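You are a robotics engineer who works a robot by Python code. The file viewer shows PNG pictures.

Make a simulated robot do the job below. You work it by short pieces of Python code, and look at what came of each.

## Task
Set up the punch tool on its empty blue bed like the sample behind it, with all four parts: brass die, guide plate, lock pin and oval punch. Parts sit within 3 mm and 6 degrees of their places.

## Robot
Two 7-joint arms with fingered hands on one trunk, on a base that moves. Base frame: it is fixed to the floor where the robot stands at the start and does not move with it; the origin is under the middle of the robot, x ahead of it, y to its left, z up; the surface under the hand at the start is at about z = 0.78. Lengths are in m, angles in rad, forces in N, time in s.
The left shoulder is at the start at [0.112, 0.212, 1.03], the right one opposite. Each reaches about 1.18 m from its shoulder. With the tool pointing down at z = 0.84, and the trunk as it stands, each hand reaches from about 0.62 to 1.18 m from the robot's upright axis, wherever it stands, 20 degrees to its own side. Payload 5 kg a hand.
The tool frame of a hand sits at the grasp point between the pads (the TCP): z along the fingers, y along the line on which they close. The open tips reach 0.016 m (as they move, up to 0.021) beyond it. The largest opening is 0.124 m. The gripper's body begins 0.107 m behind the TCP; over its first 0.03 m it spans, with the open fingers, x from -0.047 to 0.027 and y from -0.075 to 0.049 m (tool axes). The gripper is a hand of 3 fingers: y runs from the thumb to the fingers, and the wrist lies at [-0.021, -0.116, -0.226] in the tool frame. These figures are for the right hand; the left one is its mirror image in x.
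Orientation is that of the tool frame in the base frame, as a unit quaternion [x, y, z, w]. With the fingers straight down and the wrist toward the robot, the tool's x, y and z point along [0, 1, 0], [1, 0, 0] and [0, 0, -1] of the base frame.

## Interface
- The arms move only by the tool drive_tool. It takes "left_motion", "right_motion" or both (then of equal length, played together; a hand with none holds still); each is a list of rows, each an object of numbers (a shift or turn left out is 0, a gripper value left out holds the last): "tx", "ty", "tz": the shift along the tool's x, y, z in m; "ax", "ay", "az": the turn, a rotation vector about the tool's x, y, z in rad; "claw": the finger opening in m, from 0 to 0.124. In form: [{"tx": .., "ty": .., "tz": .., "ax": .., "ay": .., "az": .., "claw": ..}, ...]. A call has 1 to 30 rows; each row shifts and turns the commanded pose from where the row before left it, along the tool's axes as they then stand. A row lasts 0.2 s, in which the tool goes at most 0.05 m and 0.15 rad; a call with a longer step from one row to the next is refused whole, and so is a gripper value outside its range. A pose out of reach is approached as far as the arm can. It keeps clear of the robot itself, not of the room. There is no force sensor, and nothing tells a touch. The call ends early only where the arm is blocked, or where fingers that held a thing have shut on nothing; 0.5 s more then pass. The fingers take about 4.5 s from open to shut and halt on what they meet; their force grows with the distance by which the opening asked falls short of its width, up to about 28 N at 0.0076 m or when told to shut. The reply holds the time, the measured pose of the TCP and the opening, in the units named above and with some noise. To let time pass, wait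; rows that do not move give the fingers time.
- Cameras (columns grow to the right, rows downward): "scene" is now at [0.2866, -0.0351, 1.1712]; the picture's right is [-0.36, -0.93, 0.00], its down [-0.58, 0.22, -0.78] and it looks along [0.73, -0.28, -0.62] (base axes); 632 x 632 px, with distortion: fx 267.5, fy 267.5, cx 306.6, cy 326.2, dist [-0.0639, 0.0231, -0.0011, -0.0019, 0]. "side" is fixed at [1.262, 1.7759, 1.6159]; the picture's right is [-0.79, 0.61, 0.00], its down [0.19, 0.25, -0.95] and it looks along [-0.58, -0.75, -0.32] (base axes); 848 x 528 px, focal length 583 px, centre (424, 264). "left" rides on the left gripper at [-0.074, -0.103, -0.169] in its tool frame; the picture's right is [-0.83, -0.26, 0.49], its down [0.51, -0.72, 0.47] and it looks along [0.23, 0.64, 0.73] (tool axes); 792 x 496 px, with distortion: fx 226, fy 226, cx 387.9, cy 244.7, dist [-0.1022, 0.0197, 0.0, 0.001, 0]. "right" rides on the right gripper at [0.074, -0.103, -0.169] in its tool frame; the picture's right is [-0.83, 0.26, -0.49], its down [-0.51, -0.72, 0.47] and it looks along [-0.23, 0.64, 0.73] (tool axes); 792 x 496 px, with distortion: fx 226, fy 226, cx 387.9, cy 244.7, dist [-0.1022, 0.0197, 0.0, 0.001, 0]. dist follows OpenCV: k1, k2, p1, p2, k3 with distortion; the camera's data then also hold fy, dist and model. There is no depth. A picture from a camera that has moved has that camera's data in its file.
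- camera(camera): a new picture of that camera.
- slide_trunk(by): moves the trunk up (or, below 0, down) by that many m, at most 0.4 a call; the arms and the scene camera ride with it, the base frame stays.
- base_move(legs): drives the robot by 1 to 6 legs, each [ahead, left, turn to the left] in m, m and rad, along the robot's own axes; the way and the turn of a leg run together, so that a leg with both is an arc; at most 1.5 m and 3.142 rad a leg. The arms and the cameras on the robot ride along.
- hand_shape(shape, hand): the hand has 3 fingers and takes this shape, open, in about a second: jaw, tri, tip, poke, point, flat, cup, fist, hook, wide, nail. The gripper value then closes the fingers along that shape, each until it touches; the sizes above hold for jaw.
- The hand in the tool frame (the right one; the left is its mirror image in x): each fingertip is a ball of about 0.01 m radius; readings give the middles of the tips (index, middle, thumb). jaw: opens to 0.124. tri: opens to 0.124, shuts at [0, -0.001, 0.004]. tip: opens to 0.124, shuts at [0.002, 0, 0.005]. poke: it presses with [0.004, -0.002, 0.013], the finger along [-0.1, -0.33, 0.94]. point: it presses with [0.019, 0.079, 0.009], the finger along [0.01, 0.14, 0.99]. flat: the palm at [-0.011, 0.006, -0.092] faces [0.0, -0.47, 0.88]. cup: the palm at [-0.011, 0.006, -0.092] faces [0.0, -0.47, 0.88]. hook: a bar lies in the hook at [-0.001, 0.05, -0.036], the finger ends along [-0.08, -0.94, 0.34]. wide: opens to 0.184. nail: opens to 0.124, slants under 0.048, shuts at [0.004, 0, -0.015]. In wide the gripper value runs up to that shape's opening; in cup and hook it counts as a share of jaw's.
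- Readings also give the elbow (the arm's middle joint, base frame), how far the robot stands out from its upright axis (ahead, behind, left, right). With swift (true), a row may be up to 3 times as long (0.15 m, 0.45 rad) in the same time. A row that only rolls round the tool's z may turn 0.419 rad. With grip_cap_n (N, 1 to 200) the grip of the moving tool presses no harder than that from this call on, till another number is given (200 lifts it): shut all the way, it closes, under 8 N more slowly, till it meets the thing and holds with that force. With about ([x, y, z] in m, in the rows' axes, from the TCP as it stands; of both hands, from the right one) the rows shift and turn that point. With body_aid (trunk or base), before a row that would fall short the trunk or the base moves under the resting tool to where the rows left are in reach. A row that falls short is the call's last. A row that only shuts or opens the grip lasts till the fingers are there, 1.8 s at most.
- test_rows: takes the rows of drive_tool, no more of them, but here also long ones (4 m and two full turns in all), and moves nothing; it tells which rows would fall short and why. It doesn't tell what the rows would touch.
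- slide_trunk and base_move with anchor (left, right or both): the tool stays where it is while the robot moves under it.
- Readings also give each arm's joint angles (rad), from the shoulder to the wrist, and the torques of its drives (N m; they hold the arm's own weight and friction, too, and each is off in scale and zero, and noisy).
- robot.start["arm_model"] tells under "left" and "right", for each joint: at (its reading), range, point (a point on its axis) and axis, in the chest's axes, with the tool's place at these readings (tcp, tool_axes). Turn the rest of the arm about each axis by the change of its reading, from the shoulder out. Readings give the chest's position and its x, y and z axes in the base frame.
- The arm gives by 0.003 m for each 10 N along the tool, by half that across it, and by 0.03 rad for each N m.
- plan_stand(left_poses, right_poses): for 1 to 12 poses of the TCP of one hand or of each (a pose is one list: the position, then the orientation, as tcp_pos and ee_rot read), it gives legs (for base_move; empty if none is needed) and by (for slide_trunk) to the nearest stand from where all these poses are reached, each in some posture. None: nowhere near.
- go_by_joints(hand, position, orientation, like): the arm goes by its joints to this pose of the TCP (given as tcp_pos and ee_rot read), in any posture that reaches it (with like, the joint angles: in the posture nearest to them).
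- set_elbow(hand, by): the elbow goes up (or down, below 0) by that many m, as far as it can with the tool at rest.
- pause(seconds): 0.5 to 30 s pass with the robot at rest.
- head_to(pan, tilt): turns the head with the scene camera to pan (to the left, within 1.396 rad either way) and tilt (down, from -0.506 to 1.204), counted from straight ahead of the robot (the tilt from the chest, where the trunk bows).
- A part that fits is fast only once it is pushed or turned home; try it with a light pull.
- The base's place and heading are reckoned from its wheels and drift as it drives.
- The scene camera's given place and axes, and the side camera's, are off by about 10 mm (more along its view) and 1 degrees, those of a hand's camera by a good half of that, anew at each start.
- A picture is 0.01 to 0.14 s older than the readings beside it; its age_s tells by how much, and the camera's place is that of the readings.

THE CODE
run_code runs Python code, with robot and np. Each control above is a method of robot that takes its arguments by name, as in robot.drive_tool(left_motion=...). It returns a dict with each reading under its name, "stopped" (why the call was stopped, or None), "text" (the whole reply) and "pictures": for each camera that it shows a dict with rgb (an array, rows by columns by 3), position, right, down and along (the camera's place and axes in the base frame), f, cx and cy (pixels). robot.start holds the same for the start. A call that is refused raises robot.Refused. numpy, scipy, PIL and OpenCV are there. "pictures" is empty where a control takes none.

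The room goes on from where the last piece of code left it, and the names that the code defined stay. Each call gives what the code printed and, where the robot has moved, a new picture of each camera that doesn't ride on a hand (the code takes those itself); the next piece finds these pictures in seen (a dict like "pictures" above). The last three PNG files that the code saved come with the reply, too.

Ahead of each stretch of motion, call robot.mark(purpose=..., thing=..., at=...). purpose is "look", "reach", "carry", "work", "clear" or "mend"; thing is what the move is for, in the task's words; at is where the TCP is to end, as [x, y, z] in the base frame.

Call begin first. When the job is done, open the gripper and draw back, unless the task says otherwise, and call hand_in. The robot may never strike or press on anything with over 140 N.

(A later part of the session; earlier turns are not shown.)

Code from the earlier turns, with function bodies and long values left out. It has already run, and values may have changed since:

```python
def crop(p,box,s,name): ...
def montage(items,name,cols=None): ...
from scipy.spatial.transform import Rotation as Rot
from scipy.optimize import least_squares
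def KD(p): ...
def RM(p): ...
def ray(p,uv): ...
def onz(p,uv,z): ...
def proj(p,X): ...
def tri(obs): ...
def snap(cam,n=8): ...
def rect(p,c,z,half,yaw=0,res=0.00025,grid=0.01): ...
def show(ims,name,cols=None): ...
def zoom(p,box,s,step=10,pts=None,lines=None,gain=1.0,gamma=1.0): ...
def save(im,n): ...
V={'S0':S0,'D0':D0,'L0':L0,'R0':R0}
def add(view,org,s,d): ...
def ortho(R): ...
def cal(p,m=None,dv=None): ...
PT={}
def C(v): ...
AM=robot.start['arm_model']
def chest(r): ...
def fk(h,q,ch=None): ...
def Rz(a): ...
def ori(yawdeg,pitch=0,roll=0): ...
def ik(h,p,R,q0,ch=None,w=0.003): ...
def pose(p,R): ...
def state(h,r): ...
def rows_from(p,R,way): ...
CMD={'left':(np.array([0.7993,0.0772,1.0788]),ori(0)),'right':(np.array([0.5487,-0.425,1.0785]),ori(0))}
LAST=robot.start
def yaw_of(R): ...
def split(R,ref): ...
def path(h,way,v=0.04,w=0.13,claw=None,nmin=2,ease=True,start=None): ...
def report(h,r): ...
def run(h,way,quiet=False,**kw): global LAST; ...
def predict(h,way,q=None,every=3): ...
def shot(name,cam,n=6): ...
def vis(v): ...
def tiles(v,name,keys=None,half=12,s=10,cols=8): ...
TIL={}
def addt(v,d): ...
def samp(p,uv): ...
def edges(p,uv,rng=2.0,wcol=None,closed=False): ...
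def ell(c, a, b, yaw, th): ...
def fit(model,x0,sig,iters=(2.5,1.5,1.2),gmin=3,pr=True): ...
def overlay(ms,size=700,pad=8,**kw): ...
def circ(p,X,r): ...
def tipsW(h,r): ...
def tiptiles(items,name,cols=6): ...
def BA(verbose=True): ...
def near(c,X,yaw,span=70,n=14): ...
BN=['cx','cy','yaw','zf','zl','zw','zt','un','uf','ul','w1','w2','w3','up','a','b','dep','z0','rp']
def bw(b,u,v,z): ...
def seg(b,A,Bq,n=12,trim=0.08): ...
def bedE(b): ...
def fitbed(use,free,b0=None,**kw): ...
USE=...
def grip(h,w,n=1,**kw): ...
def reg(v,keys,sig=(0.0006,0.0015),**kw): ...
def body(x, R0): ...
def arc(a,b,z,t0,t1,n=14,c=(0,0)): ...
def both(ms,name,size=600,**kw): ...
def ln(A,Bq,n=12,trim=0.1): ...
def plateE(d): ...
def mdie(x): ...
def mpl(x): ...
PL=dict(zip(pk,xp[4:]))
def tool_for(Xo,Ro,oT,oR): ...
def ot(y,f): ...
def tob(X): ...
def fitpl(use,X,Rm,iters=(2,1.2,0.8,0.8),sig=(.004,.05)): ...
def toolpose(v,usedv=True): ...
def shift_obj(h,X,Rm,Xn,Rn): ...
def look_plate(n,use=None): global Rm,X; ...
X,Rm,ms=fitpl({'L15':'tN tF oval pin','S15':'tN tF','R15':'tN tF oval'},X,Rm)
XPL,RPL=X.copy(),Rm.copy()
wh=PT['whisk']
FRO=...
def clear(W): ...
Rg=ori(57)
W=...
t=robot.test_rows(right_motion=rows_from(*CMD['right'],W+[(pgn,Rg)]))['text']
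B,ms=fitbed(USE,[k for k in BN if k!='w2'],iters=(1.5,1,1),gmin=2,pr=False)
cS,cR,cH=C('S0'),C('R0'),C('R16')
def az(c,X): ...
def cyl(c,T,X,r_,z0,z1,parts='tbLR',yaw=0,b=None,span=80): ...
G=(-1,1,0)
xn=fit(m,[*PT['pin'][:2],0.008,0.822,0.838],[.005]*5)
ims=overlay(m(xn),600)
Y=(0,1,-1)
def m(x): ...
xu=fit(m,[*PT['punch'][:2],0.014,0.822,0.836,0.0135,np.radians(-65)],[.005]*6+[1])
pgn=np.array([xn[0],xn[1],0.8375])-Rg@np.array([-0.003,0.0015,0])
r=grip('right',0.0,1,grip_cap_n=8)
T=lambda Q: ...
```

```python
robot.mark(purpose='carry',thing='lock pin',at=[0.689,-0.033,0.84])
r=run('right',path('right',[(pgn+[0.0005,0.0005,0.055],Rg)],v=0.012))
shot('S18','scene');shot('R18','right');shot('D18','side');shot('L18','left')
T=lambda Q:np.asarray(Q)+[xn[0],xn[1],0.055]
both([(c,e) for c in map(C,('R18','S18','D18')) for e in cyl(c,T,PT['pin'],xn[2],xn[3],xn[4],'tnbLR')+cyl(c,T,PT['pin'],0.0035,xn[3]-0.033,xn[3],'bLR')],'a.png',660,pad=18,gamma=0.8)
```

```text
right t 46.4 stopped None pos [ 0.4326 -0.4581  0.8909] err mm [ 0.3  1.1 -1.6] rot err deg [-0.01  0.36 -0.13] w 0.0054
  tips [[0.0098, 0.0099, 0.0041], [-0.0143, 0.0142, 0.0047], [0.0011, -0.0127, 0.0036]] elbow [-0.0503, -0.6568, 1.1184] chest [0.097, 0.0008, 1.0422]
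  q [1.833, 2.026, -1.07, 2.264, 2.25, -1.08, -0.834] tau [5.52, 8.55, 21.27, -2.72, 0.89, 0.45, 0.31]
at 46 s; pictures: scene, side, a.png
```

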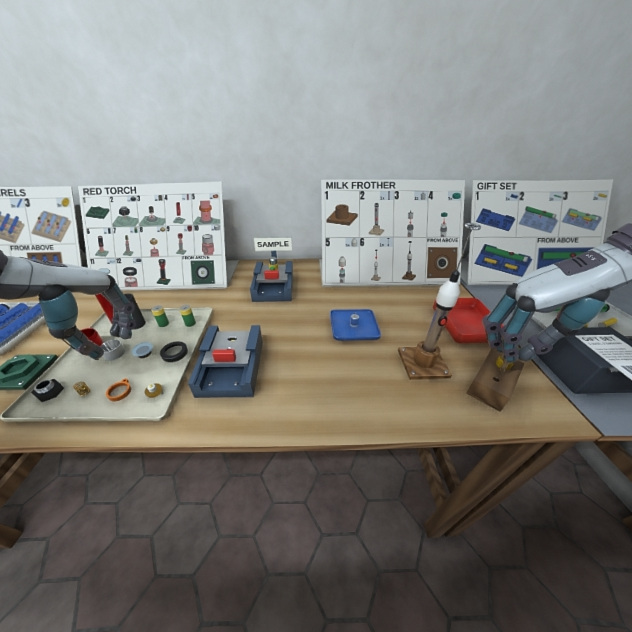

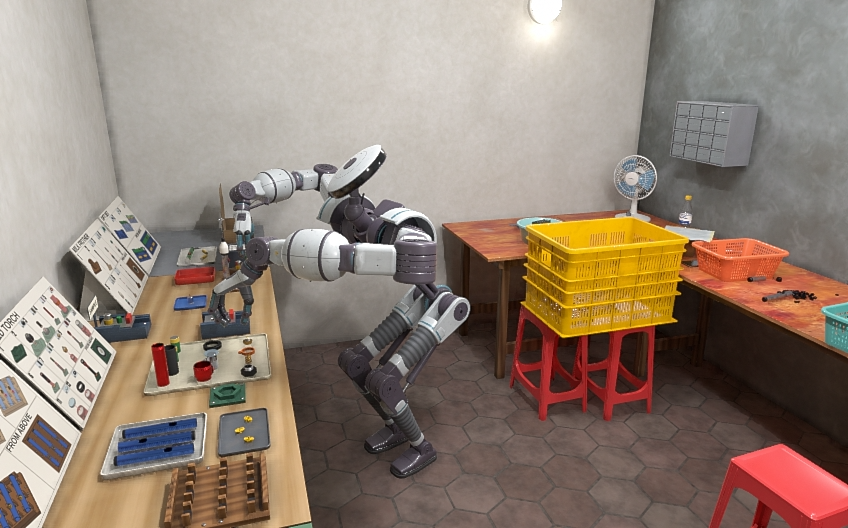

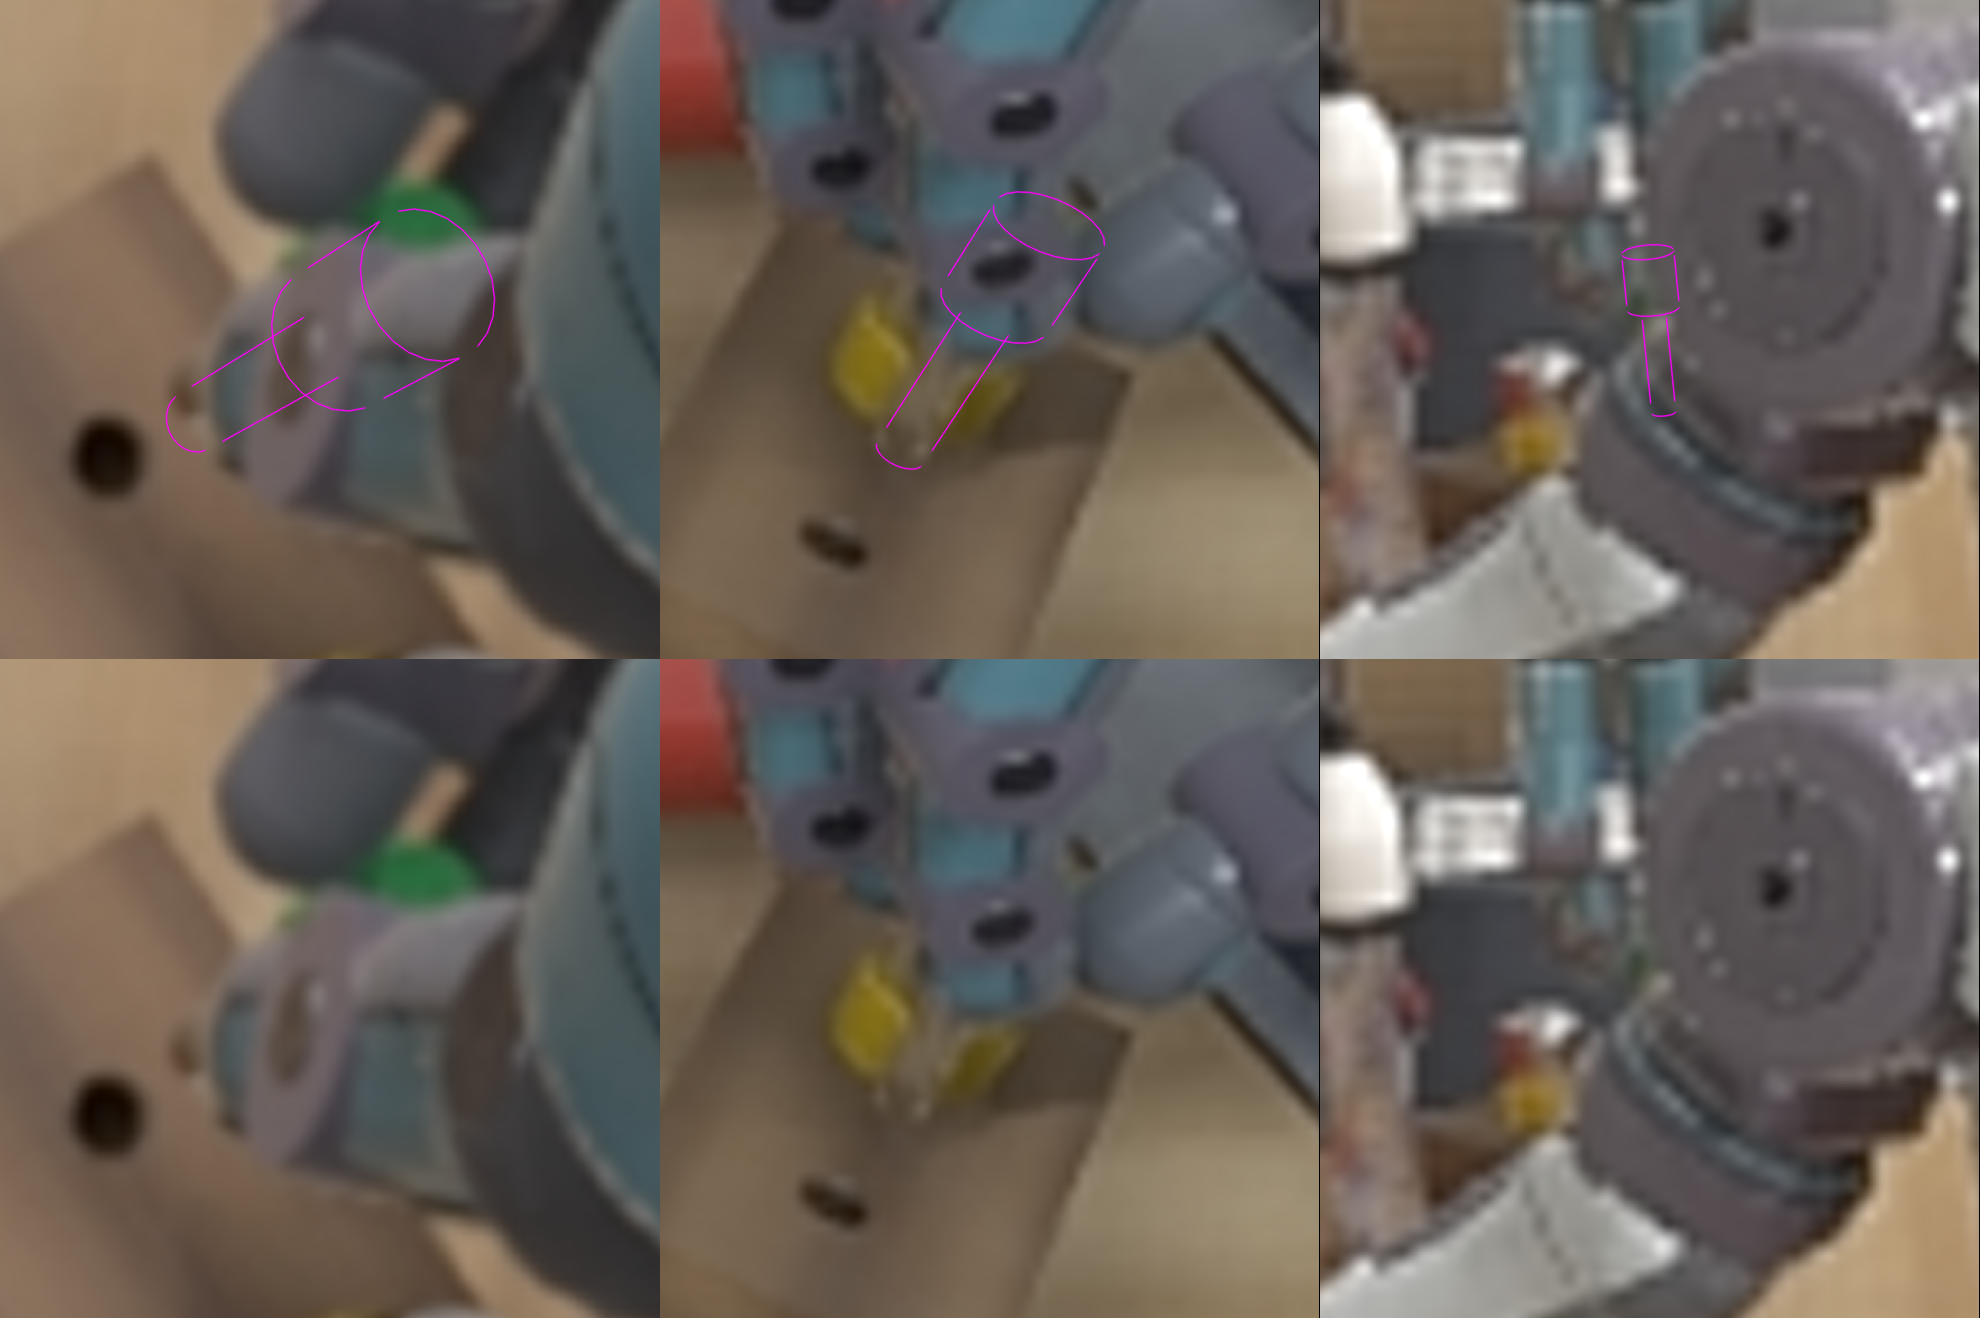

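```python
def armsph(h,q):
    p,R,pts=fk(h,q,chest(LAST)); a=pts[4]-pts[5]; a/=np.linalg.norm(a)
    S=[(pts[5],0.07),(pts[3],0.085)]+[(pts[5]+a*d,r_) for d,r_ in ((0.07,0.05),(0.11,0.07),(0.16,0.078),(0.2,0.075),(0.25,0.05),(0.3,0.05),(0.35,0.055),(0.4,0.055))]+[(pts[2]*(1-t)+pts[3]*t,0.065) for t in (0,.25,.5,.75)]
    return S,pts
def armclear(h,q):
    S,pts=armsph(h,q); return min(np.linalg.norm(c-f)-r_-rf for c,r_ in S for f,rf in FRO)
def sim(h,W,q):
    out=[]
    for w_ in W:
        q,e=ik(h,w_[0],w_[1],q,chest(LAST)); out.append(armclear(h,q))
    return np.round(np.array(out)*1e3),q
def elbow_to(h,q,z):
    p,R,_=fk(h,q,chest(LAST)); lo,hi=np.array(AM[h]['range']).T
    def f(x):
        a,b,pts=fk(h,x,chest(LAST)); return np.r_[a-p,0.3*Rot.from_matrix(ortho(b@R.T)).as_rotvec(),0.1*(pts[3][2]-z),0.001*(x-q)]
    return least_squares(f,q,bounds=(lo,hi)).x
q0=np.array(LAST['right_joint angles'])
hole=XPL.copy(); pinT=np.array([-0.003,0.003,0]); ph=hole-Rg@pinT
W=path('right',[([0.415,-0.39,0.91],ori(62)),([0.43,-0.27,0.925],ori(62)),([0.55,-0.12,0.925],ori(57)),([ph[0]-0.01,ph[1]-0.006,0.905],Rg),([ph[0],ph[1],0.885],Rg)])
Wf=W+[(np.r_[ph[:2],0.86],Rg),(np.r_[ph[:2],0.84],Rg)]
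print(clear(Wf))
for z in (1.12,1.25,1.32,1.38,1.43):
    q1=elbow_to('right',q0,z); c,q=sim('right',Wf,q1); print(z,q1.round(2),fk('right',q1)[2][3],'\n  ',c,q.round(2),fk('right',q)[2][3])
for z in (1.1,1.2,1.25,1.3,1.35,1.4): 
    q2=elbow_to('right',q,z); print(z,armclear('right',q2).round(3),q2.round(2),fk('right',q2)[2][3])
c=C('D18'); S,_=armsph('left',LAST['left_joint angles']); S2,_=armsph('right',q0)
save(zoom(c,(180,120,460,320),5,0,lines=[proj(c,circ(c,a,b)) for a,b in S+S2]),'a.png')
```

```text
[ 17.  37.  61.  64.  61.  72.  78.  78.  75.  72.  80.  98. 122. 150. 180. 198. 203. 200. 197.]
1.12 [ 1.83  2.03 -1.07  2.26  2.25 -1.08 -0.84] [-0.0462 -0.6547  1.1198] 
   [150. 140. 124. 109.  98.  91.  82.  83.  64.  32.   1. -24. -44. -38. -33. -42. -39. -49. -52.] [ 1.9   0.77 -1.07  2.06  1.33 -1.28  0.21] [ 0.4639 -0.5204  0.9213]
1.25 [ 1.36  2.21 -0.83  2.26  2.54 -0.86 -1.12] [-0.0323 -0.612   1.2494] 
   [150. 140. 124. 109.  98.  91.  82.  83.  88.  95. 107. 123. 125. 120. 113. 107.  99.  83.  72.] [-0.12  2.57  0.68  2.06  1.93 -0.34  0.14] [ 0.4296 -0.4529  1.2972]
1.32 [ 1.15  2.33 -0.78  2.26  2.78 -0.77 -1.36] [-0.0062 -0.5746  1.3191] 
   [150. 140. 124. 109.  98.  91.  82.  83.  88.  95. 107. 123. 125. 120. 113. 107.  99.  83.  72.] [-0.12  2.57  0.68  2.06  1.93 -0.34  0.14] [ 0.4296 -0.4529  1.2972]
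1.38 [ 1.1   2.37 -0.77  2.26  2.86 -0.75 -1.44] [ 0.0047 -0.5611  1.3392] 
   [150. 140. 124. 109.  98.  91.  82.  83.  88.  95. 107. 123. 125. 120. 113. 107.  99.  83.  72.] [-0.12  2.57  0.68  2.06  1.93 -0.34  0.14] [ 0.4296 -0.4529  1.2972]
1.43 [ 1.09  2.38 -0.77  2.27  2.86 -0.75 -1.44] [ 0.0051 -0.5605  1.34  ] 
   [150. 140. 124. 109.  98.  91.  82.  83.  88.  95. 107. 123. 125. 120. 113. 107.  99.  83.  72.] [-0.12  2.57  0.68  2.06  1.93 -0.34  0.14] [ 0.4296 -0.4529  1.2972]
1.1 -0.027 [-0.67  2.31  1.38  2.06  1.53 -0.85  0.28] [ 0.4544 -0.541   1.1005]
1.2 0.022 [-0.36  2.4   1.01  2.06  1.66 -0.61  0.27] [ 0.4441 -0.5138  1.2002]
1.25 0.045 [-0.23  2.47  0.84  2.06  1.76 -0.47  0.24] [ 0.4374 -0.4878  1.25  ]
1.3 0.072 [-0.12  2.57  0.68  2.06  1.93 -0.34  0.14] [ 0.4296 -0.4529  1.2972]
1.35 0.072 [-0.12  2.57  0.68  2.06  1.93 -0.34  0.14] [ 0.4291 -0.4529  1.2978]
1.4 0.072 [-0.12  2.57  0.68  2.06  1.93 -0.34  0.14] [ 0.4286 -0.453   1.2983]
at 46 s; pictures: a.png
```

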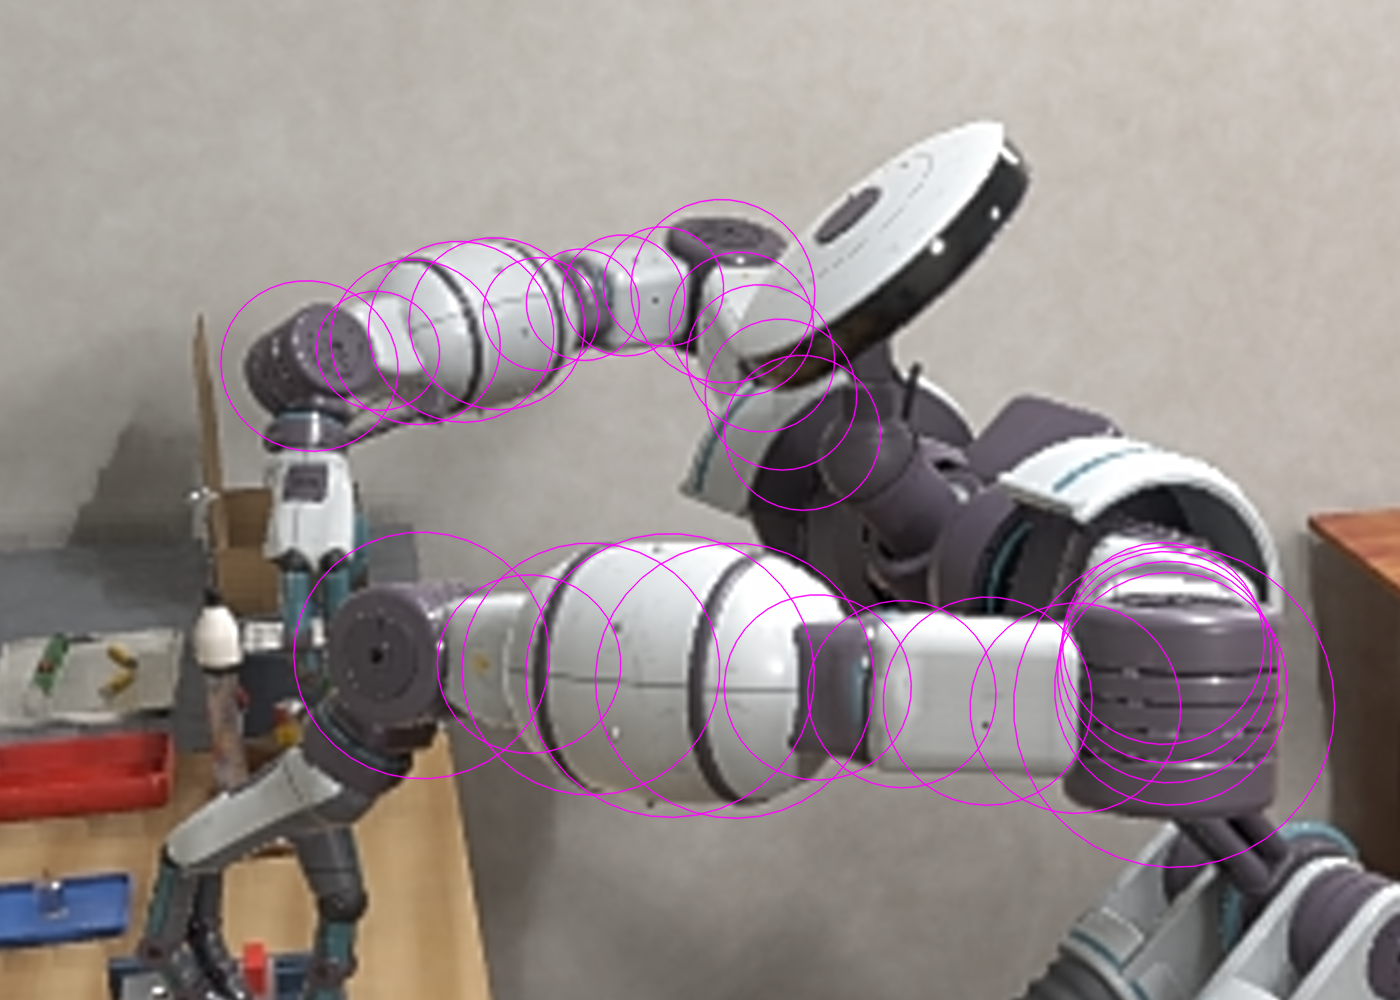

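```python
print('stool feet',onz(C('D0'),[(512,387),(545,419),(608,421),(650,412)],0),'crate',onz(C('D0'),[(527,305),(562,337)],0.45))
L_=LAST
for dx,dy in ((-0.15,0),(-0.25,0),(-0.15,0.15),(-0.2,0.1),(-0.2,0.15),(-0.1,0.25),(-0.15,0.25),(0,0.3)):
    LAST=dict(L_); LAST['chest position']=list(np.array(L_['chest position'])+[dx,dy,0])
    st=(CMD['right'][0]+[dx,dy,0],Rg)
    Wt=path('right',[([0.53,-0.13,0.92],Rg),([ph[0],ph[1],0.885],Rg),([ph[0],ph[1],0.84],Rg)],start=st)
    c,q=sim('right',Wt,q0)
    print(dx,dy,'min',c.min(),'hand',clear(Wt).min(),q.round(2),fk('right',q,chest(LAST))[2][3].round(2),[int(1e3*armclear('right',elbow_to('right',q,z))) for z in (0.9,1.0,1.05,1.1,1.2)])
LAST=L_
```

```text
stool feet [[-0.796  -0.0923  0.    ]
 [-0.704   0.215   0.    ]
 [-0.9304  0.4126  0.    ]
 [-1.1606  0.4934  0.    ]] crate [[-0.8776 -0.0951  0.45  ]
 [-0.7199  0.262   0.45  ]]
-0.15 0 min 1.0 hand 80.0 [ 1.98  0.61 -1.1   1.62  1.4  -1.24 -0.07] [ 0.36 -0.46  0.93] [11, 13, 6, 11, 44]
-0.25 0 min 36.0 hand 82.0 [ 2.04  0.46 -1.11  1.26  1.45 -1.23 -0.29] [ 0.3  -0.4   0.95] [60, 46, 41, 45, 82]
-0.15 0.15 min 45.0 hand 83.0 [ 1.94  0.82 -1.04  1.62  1.55 -1.25 -0.29] [ 0.3  -0.39  0.94] [56, 48, 44, 48, 77]
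-0.2 0.1 min 45.0 hand 84.0 [ 1.98  0.68 -1.07  1.46  1.51 -1.25 -0.3 ] [ 0.3  -0.39  0.94] [60, 50, 45, 49, 81]
-0.2 0.15 min 59.0 hand 83.0 [ 1.98  0.74 -1.05  1.45  1.55 -1.26 -0.38] [ 0.28 -0.36  0.94] [73, 64, 60, 64, 94]
-0.1 0.25 min 65.0 hand 83.0 [ 1.88  1.03 -0.99  1.71  1.66 -1.25 -0.39] [ 0.27 -0.36  0.95] [73, 69, 65, 69, 94]
-0.15 0.25 min 74.0 hand 83.0 [ 1.92  0.94 -1.01  1.56  1.65 -1.27 -0.46] [ 0.26 -0.33  0.95] [87, 81, 78, 81, 108]
0 0.3 min 66.0 hand 82.0 [ 1.79  1.28 -0.95  1.94  1.76 -1.18 -0.41] [ 0.27 -0.36  0.98] [71, 69, 67, 70, 74]
at 46 s; pictures: none, as the robot has not moved
```

```python
robot.mark(purpose='carry',thing='lock pin',at=[0.689,-0.033,0.84])
r=robot.base_move(legs=[[-0.08,0.26,0.0]],anchor='left'); LAST=r; print(r['text'])
for h in ('left','right'): CMD[h]=state(h,r)
shot('S19','scene');shot('R19','right');shot('D19','side');shot('L19','left')
tiles('S19','a.png'); tiles('L19','b.png'); tiles('R19','c.png')
```

```text
time_s: 52.5
left_tcp_pos: [0.718, 0.1543, 0.8901]
left_ee_rot: [0.907, 0.422, 0.001, 0.0]
left_gripper_width: 0.0331
left_shape: jaw
left_fingertips: [[-0.0086, 0.0244, 0.0036], [0.0147, 0.026, 0.0047], [0.0008, -0.0269, 0.0036]]
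left_joint angles: [2.56, 0.452, -1.791, 1.717, 1.443, -0.911, 0.675]
left_joint torques: [32.98, -2.74, 21.18, 0.87, 0.08, 1.42, 0.05]
left_elbow: [0.4605, 0.6464, 1.1574]
right_tcp_pos: [0.3524, -0.2016, 0.8923]
right_ee_rot: [0.285, 0.958, -0.001, -0.003]
right_gripper_width: 0.0054
right_shape: jaw
right_fingertips: [[0.0098, 0.0099, 0.0041], [-0.0143, 0.0142, 0.0047], [0.0011, -0.0127, 0.0036]]
right_joint angles: [1.833, 2.026, -1.072, 2.264, 2.25, -1.079, -0.834]
right_joint torques: [5.33, 8.46, 20.63, -3.01, 0.88, 0.47, 0.24]
right_elbow: [-0.128, -0.3997, 1.118]
trunk travel left (down, up): [-0.219, 0.344]
robot x, y, heading: [-0.0787, 0.2561, -0.004]
stands out: [0.873, 0.303, 0.47, 0.737]
chest position: [0.0167, 0.2585, 1.0424]
chest axes: [[0.7775, -0.0001, -0.6289], [0.0002, 1.0, 0.0002], [0.6289, -0.0003, 0.7775]]
head pan, tilt: [-0.367, 0.672]
at 52 s; pictures: scene, side, a.png, b.png, c.png
```

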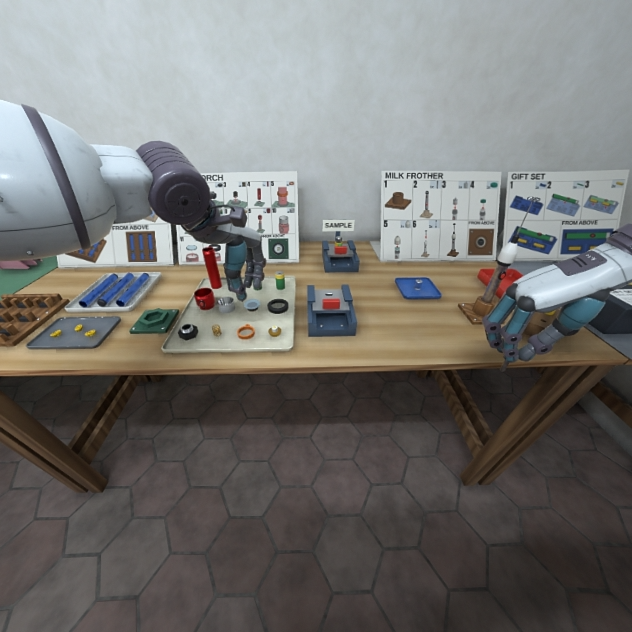

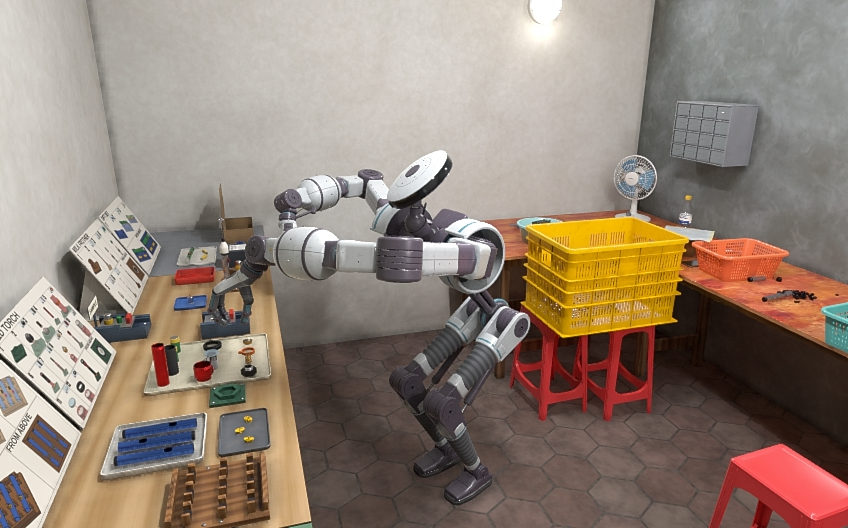

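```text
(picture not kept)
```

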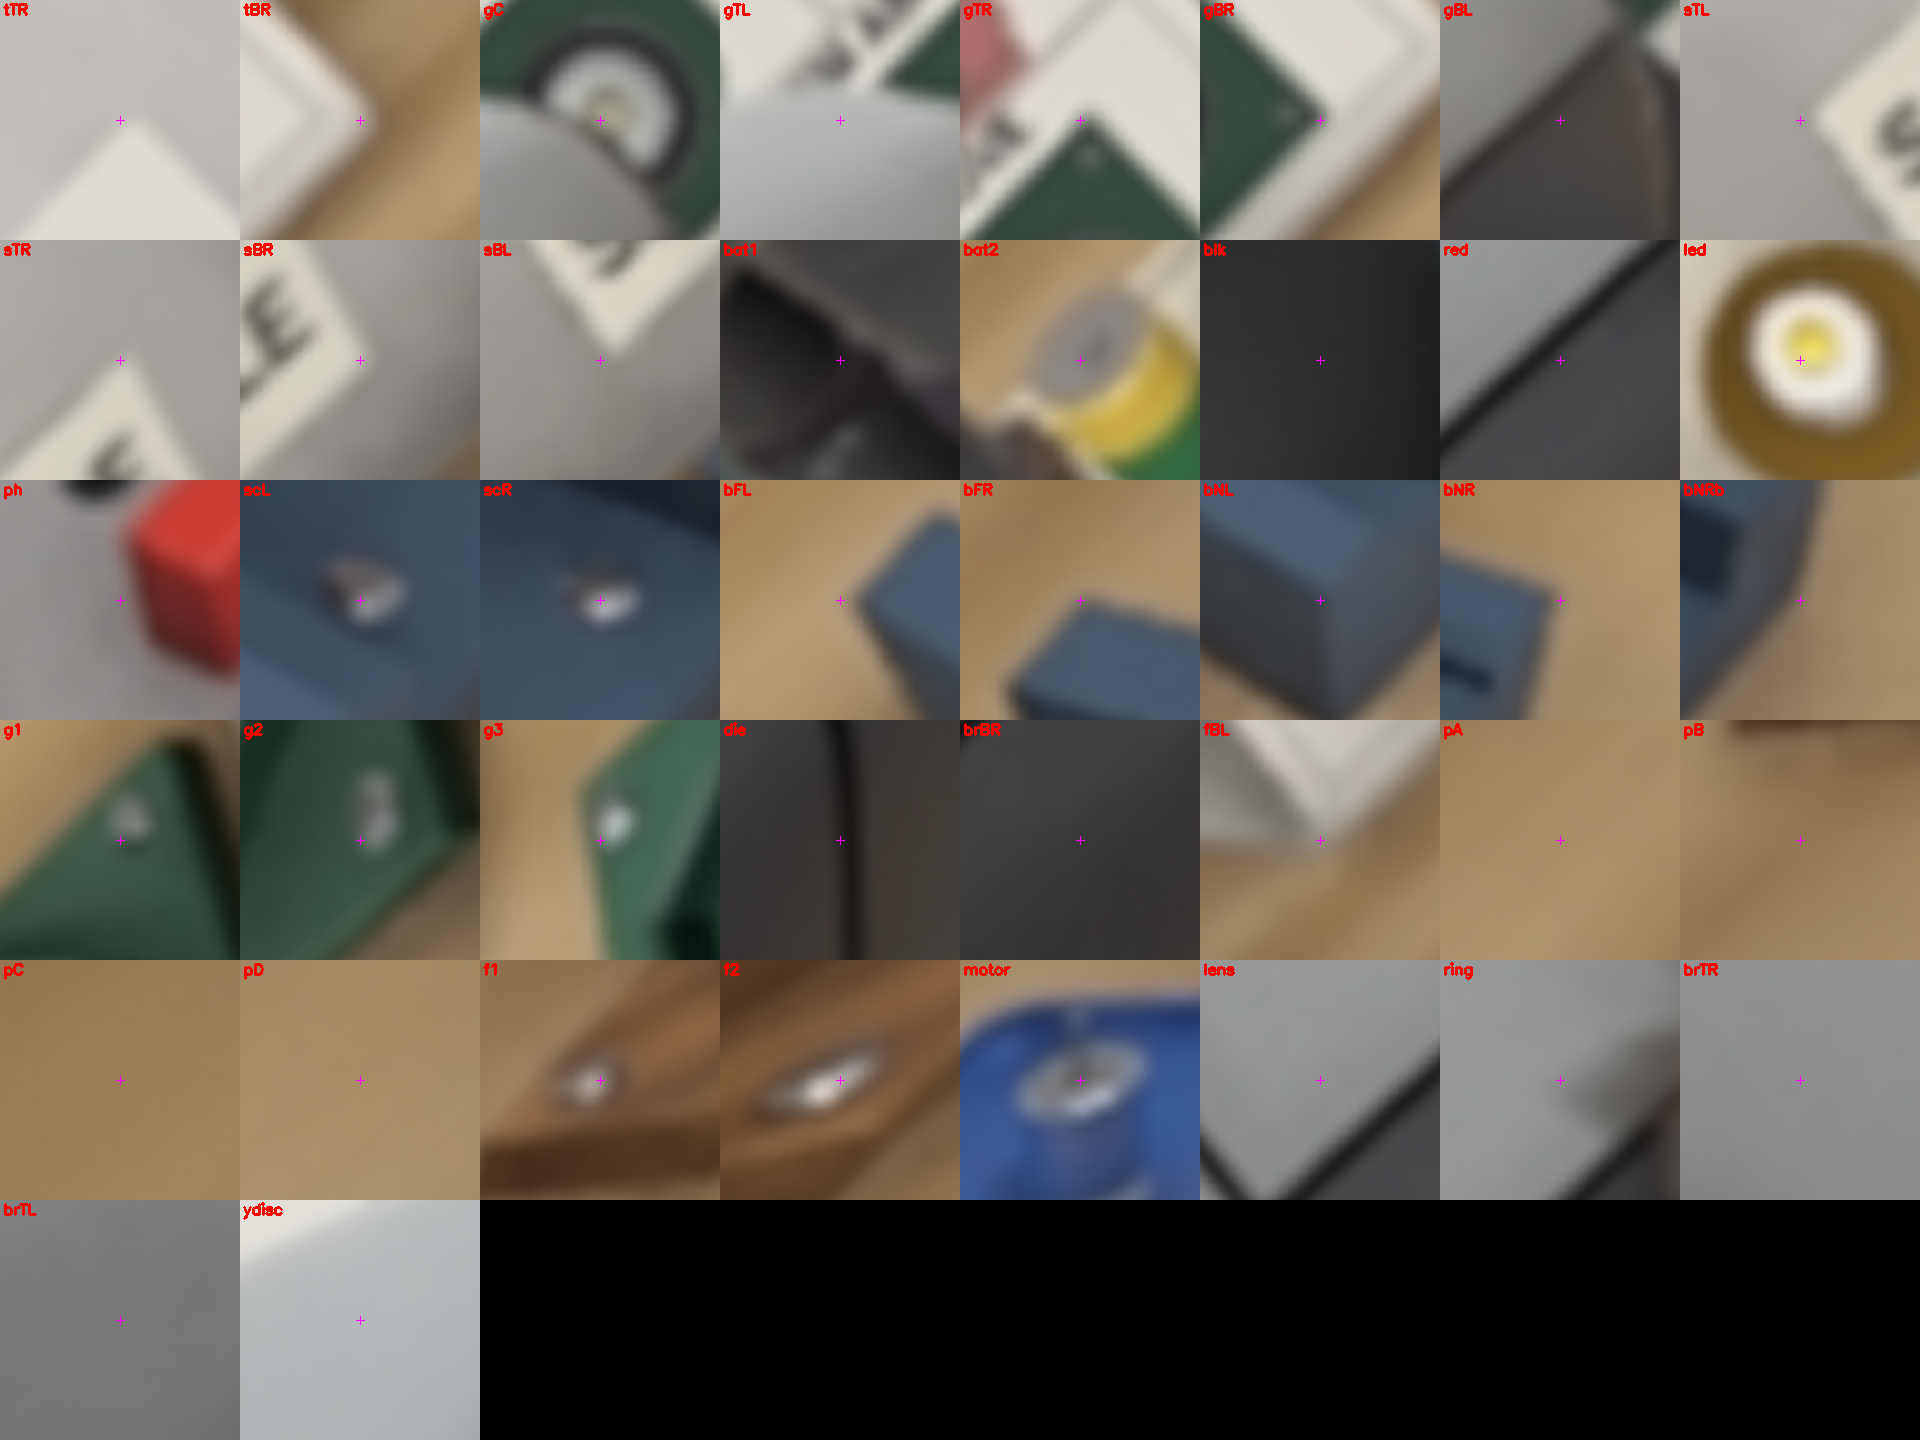

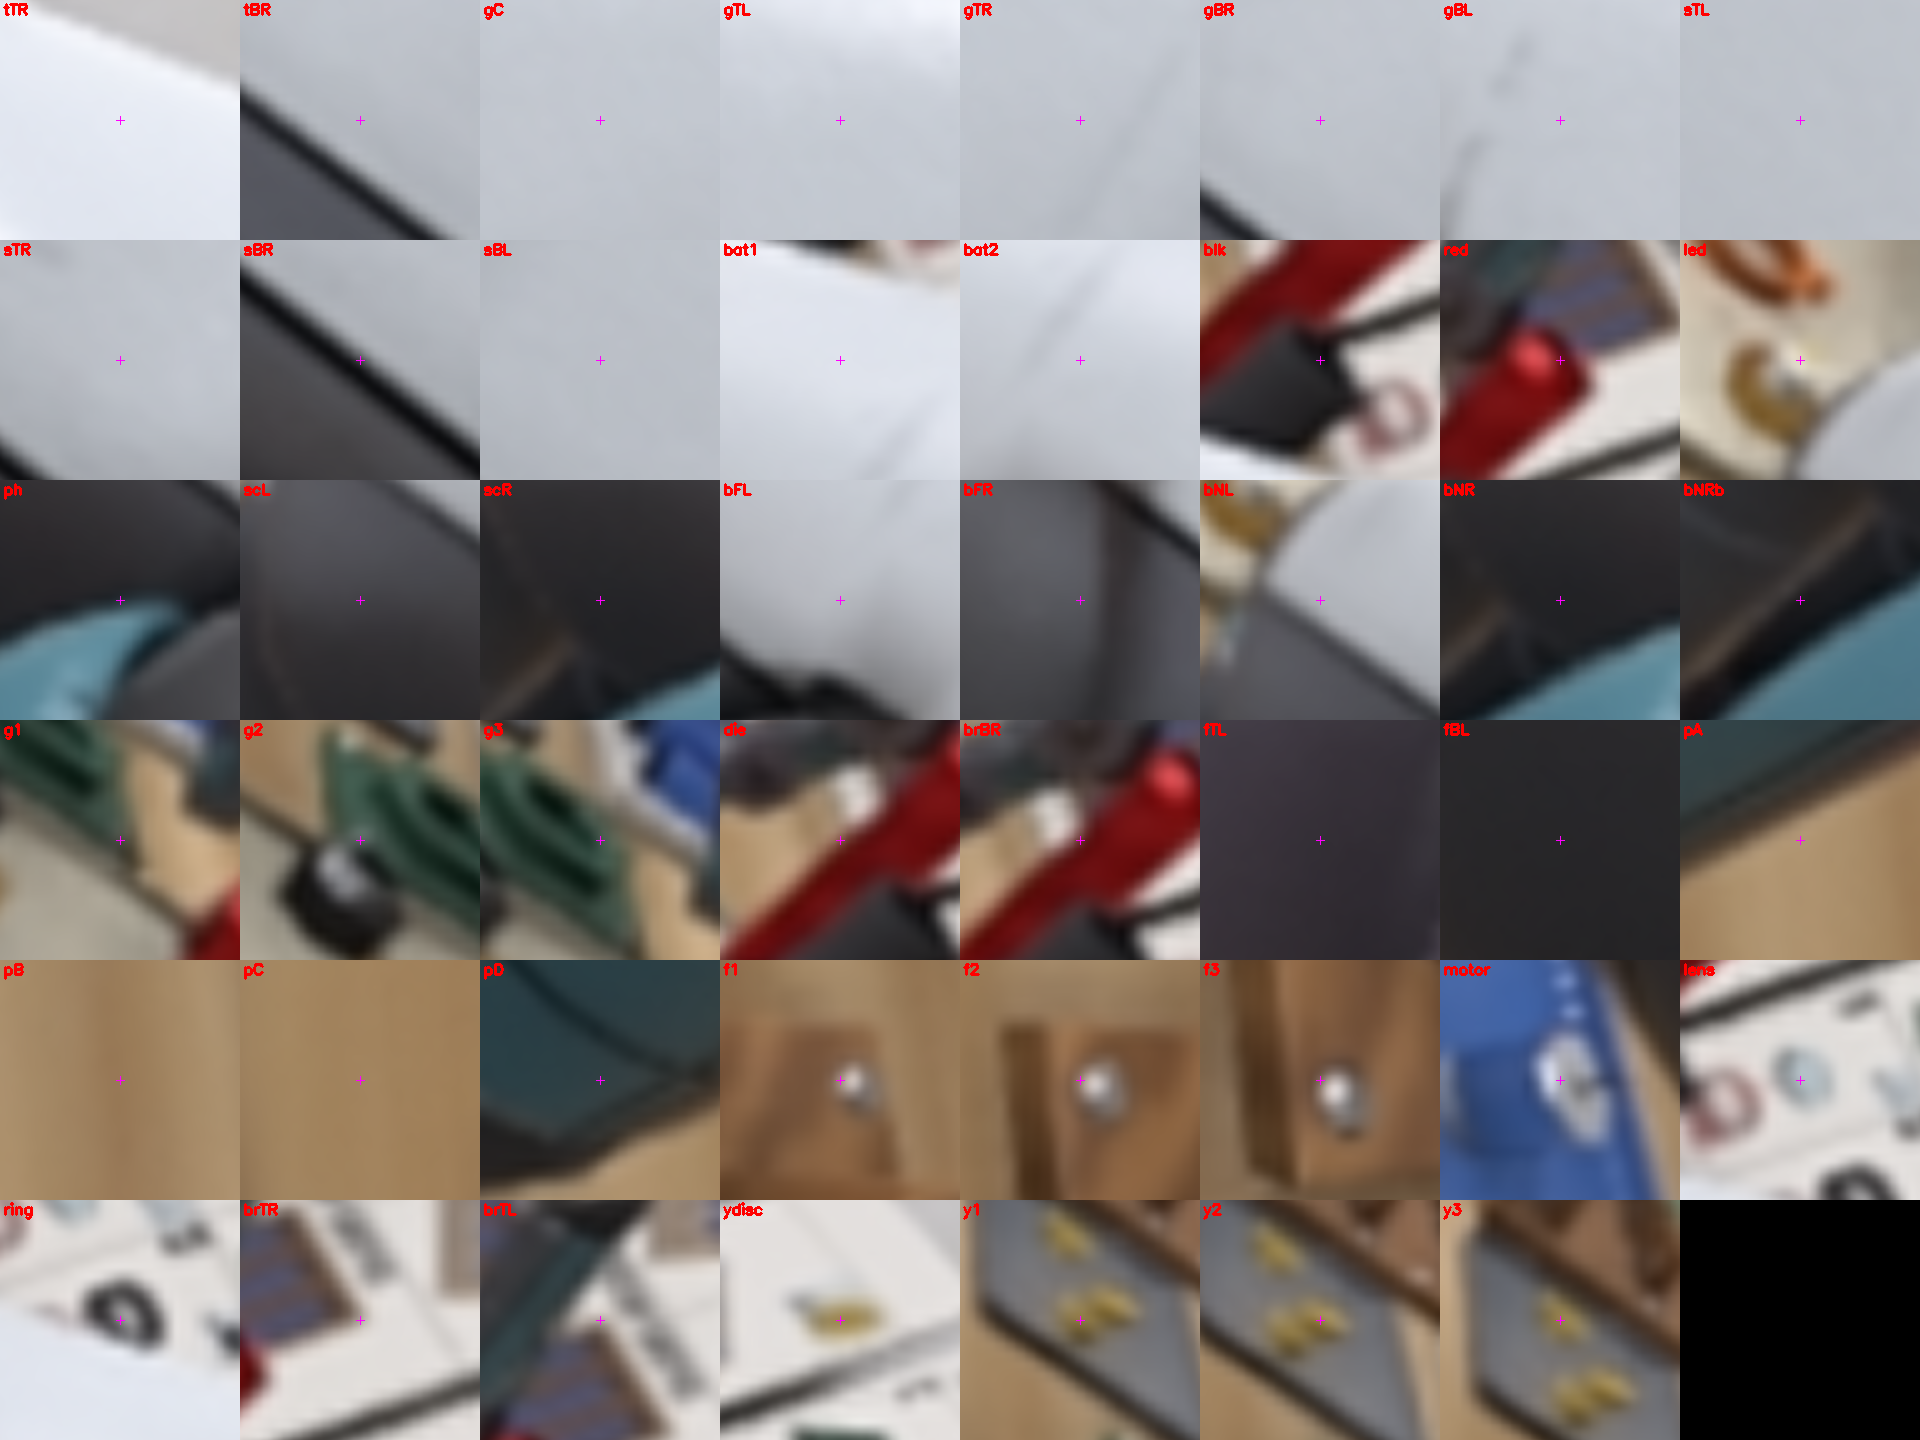

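```python
NEW={'S19':dict(tTR=(126,116),gC=(603,117),gTL=(843,117),gTR=(1084,116),gBR=(1324,117),gBL=(1564,117),sTL=(1806,118),sTR=(125,359),sBR=(365,357),sBL=(605,356),bat2=(1085,356),led=(1806,355),scL=(366,598),scR=(605,598),bFL=(845,597),bFR=(1087,596),bNRb=(1805,596),g1=(126,835),g2=(370,835),brBR=(1086,837),fTL=(1329,838),f1=(845,1075),f2=(1085,1075),whisk=(1565,1077),motor=(365,1315),gbBL=(1085,1315),lens=(1564,1316),brTR=(127,1557),brTL=(365,1558),y1=(846,1559),y2=(1085,1555),y3=(1326,1555)),
'L19':dict(tTR=(135,114),gC=(609,113),gTR=(1090,113),gBR=(1329,115),sTL=(1813,117),sTR=(128,357),sBR=(369,357),sBL=(613,357),bat2=(1091,349),led=(1811,346),scL=(364,592),scR=(601,593),bFL=(853,597),bFR=(1085,596),bNL=(1323,589),bNR=(1559,592),g1=(131,820),g2=(376,812),g3=(616,818),f1=(591,1081),f2=(823,1086),motor=(1082,1081)),
'R19':dict(f1=(855,1084),f2=(1100,1091),f3=(1340,1097),motor=(1572,1087),lens=(1805,1077),ring=(125,1317),ydisc=(846,1318),brTR=(362,1318),y3=(1564,1319))}
def drift(p,d):
    q=dict(p); Rd=Rz(d[2]); c=np.array([0.6,-0.1,0])
    q['position']=c+Rd@(p['position']-c)+[d[0],d[1],0]
    for k in ('right','down','along'): q[k]=Rd@p[k]
    return q
def f(x):
    r=[]
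    for j,(v,d) in enumerate(NEW.items()):
        uv=np.array([TIL[v][k][0]+(np.array(xy)-TIL[v][k][1])/10 for k,xy in d.items()]); dv=x[3+6*j:9+6*j]
        r+= [(proj(cal(drift(V[v],x[:3]),None,dv),np.array([PT[k] for k in d]))-uv).ravel()/0.35,dv/np.array([.0004]*3+[.001]*3)]
    return np.concatenate(r)
s=least_squares(f,np.zeros(21),x_scale=0.001,loss='soft_l1'); print(s.x*1e3,np.sqrt(np.mean(s.fun**2))*.35); DR=s.x[:3].copy()
for v in NEW: V[v]=drift(V[v],DR)
def state(h,r):
    p,R=np.array(r[h+'_tcp_pos']),Rot.from_quat(r[h+'_ee_rot']).as_matrix()
    if r['time_s']>50:
        c=np.array([0.6,-0.1,0]); p=c+Rz(DR[2])@(p-c)+[DR[0],DR[1],0]; R=Rz(DR[2])@R
    return p,R
def shot(name,cam,n=6):
    p=snap(cam,n)
    if cam!='side': p=drift(p,DR)
    p['stand']=1; p['cmd']=dict(CMD); p['last']={k:v for k,v in LAST.items() if k!='pictures'}; V[name]=p; return p
for h in ('left','right'): CMD[h]=state(h,LAST)
W=path('right',[([0.52,-0.125,0.915],Rg),([ph[0]-0.02,ph[1]-0.008,0.9],Rg),([ph[0],ph[1],0.884],Rg)])
c,q=sim('right',W,np.array(LAST['right_joint angles'])); print(c,clear(W)); print([w_[0].round(3) for w_ in W])
print(robot.test_rows(right_motion=rows_from(*CMD['right'],W+[(np.r_[ph[:2],0.838],Rg)]))['text'])
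```

```text
[-0.2536  1.9604 -0.0871  0.1397  0.0517  0.2748 -0.5343  0.0503 -0.1179 -0.8872 -0.2059 -1.3698 -0.5048  0.0475 -0.8409 -0.5699  0.1159  0.2693
 -0.4657 -0.7802  2.0241] 0.23919390028820628
[167. 152. 133. 119. 112. 112.  95.  79.  70.  67.  68.  69.] [174. 159. 138. 118.  99.  92. 100. 120. 147. 177. 195. 203.]
[array([ 0.364, -0.195,  0.895]), array([ 0.387, -0.186,  0.9  ]), array([ 0.422, -0.171,  0.907]), array([ 0.457, -0.155,  0.911]), array([ 0.492, -0.139,  0.914]), array([ 0.526, -0.122,  0.915]), array([ 0.56 , -0.103,  0.914]), array([ 0.593, -0.084,  0.912]), array([ 0.625, -0.064,  0.908]), array([ 0.659, -0.046,  0.902]), array([ 0.68 , -0.037,  0.893]), array([ 0.689, -0.033,  0.884])]
every row is in reach
right fingertips at the last pose, as now bent (base frame): [[0.687, -0.021, 0.834], [0.709, -0.031, 0.833], [0.681, -0.045, 0.835]]
at 52 s; pictures: scene, side
```

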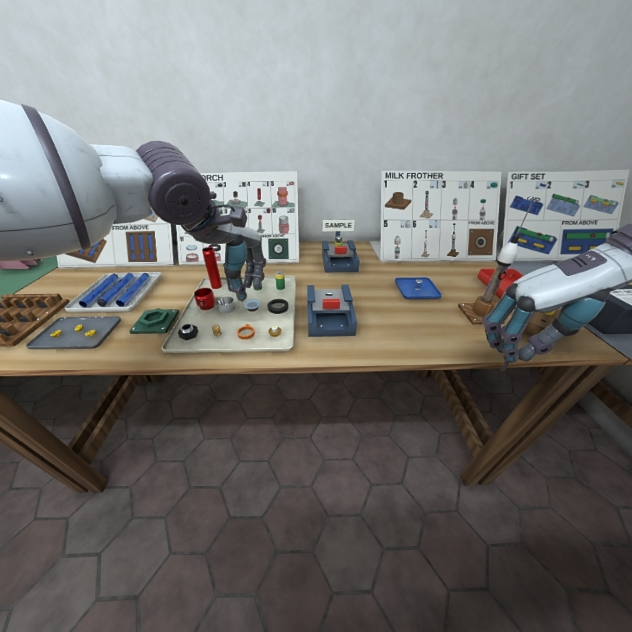

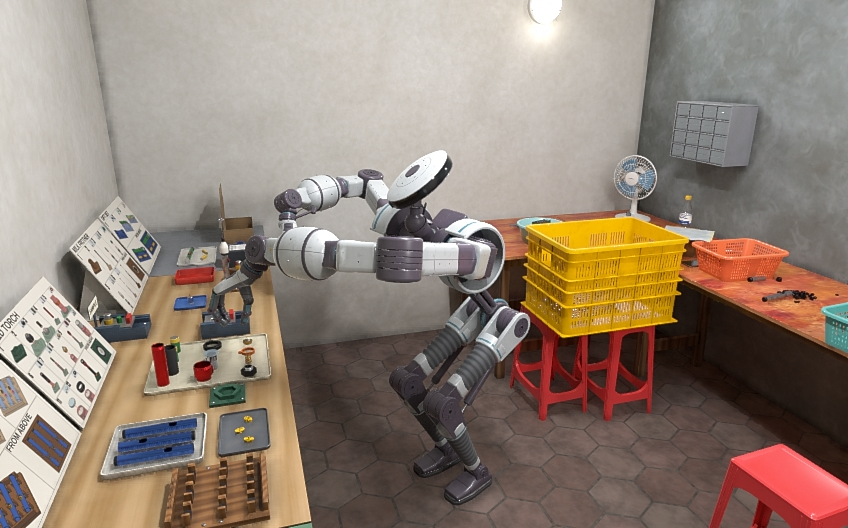

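```python
W=path('right',[([0.52,-0.135,0.918],Rg),([ph[0]-0.016,ph[1]-0.016,0.908],Rg),([ph[0],ph[1],0.884],Rg)])
r=run('right',W); print('arm clearance',armclear('right',r['right_joint angles']))
RE={'L':'topOL topFL topFR topNL topNR walOL walOR floN botL','S':'topOL topFL topNL walOL walOR floN botN','R':'walOR walOL botR botN floN topNR'}
def look(n):
    shot(f'S{n}','scene');shot(f'R{n}','right');shot(f'L{n}','left');shot(f'D{n}','side')
    for k in 'LSR': reg(f'{k}{n}',RE[k],sig=(0.001,0.0015))
look(20)
p,R=toolpose('R20'); print(p,state('right',LAST)[0])
T=body(np.r_[p+R@np.array([-0.003,0.003,0.015]),0,0,0],np.eye(3)); TP=body(np.r_[XPL,0,0,0],RPL)
both([(c,e) for c in map(C,('L20','S20','R20')) for e in cyl(c,T,p,0.0075,0,0.018,'tnbLR')+cyl(c,T,p,0.0035,-0.033,0,'bLR')+[TP(plateE(PL)['pin'])]],'a.png',660,pad=10,gamma=0.8)
save(zoom(V['R20'],(200,150,560,450),4,50,lines=[proj(C('R20'),e) for e in bedE(B).values()]),'b.png')
```

```text
right t 55.3 stopped None pos [ 0.6891 -0.0326  0.8842] err mm [0.1 0.6 0.2] rot err deg [-0.08  0.14 -0.14] w 0.0065
  tips [[0.0082, 0.0101, 0.0045], [-0.0165, 0.0137, 0.0039], [0.0011, -0.0127, 0.0036]] elbow [0.2901, -0.3548, 0.9569] chest [0.0166, 0.2588, 1.0426]
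  q [1.887, 1.049, -0.913, 1.752, 1.672, -1.33, -0.356] tau [41.39, 5.58, 24.9, 2.07, 0.44, 0.88, 0.27]
arm clearance 0.07139572140536499
L20 dv [-1.03 -0.03 -1.   -0.44 -0.26 -0.61] rms 0.15
S20 dv [ 0.4   0.11  0.54 -0.85 -0.13 -0.49] rms 0.15
R20 dv [ 0.31  1.17  0.82  0.78 -0.16 -0.23] rms 0.34
[ 0.6902 -0.0328  0.8833] [ 0.6891 -0.0326  0.8842]
at 55 s; pictures: scene, side, a.png, b.png
```

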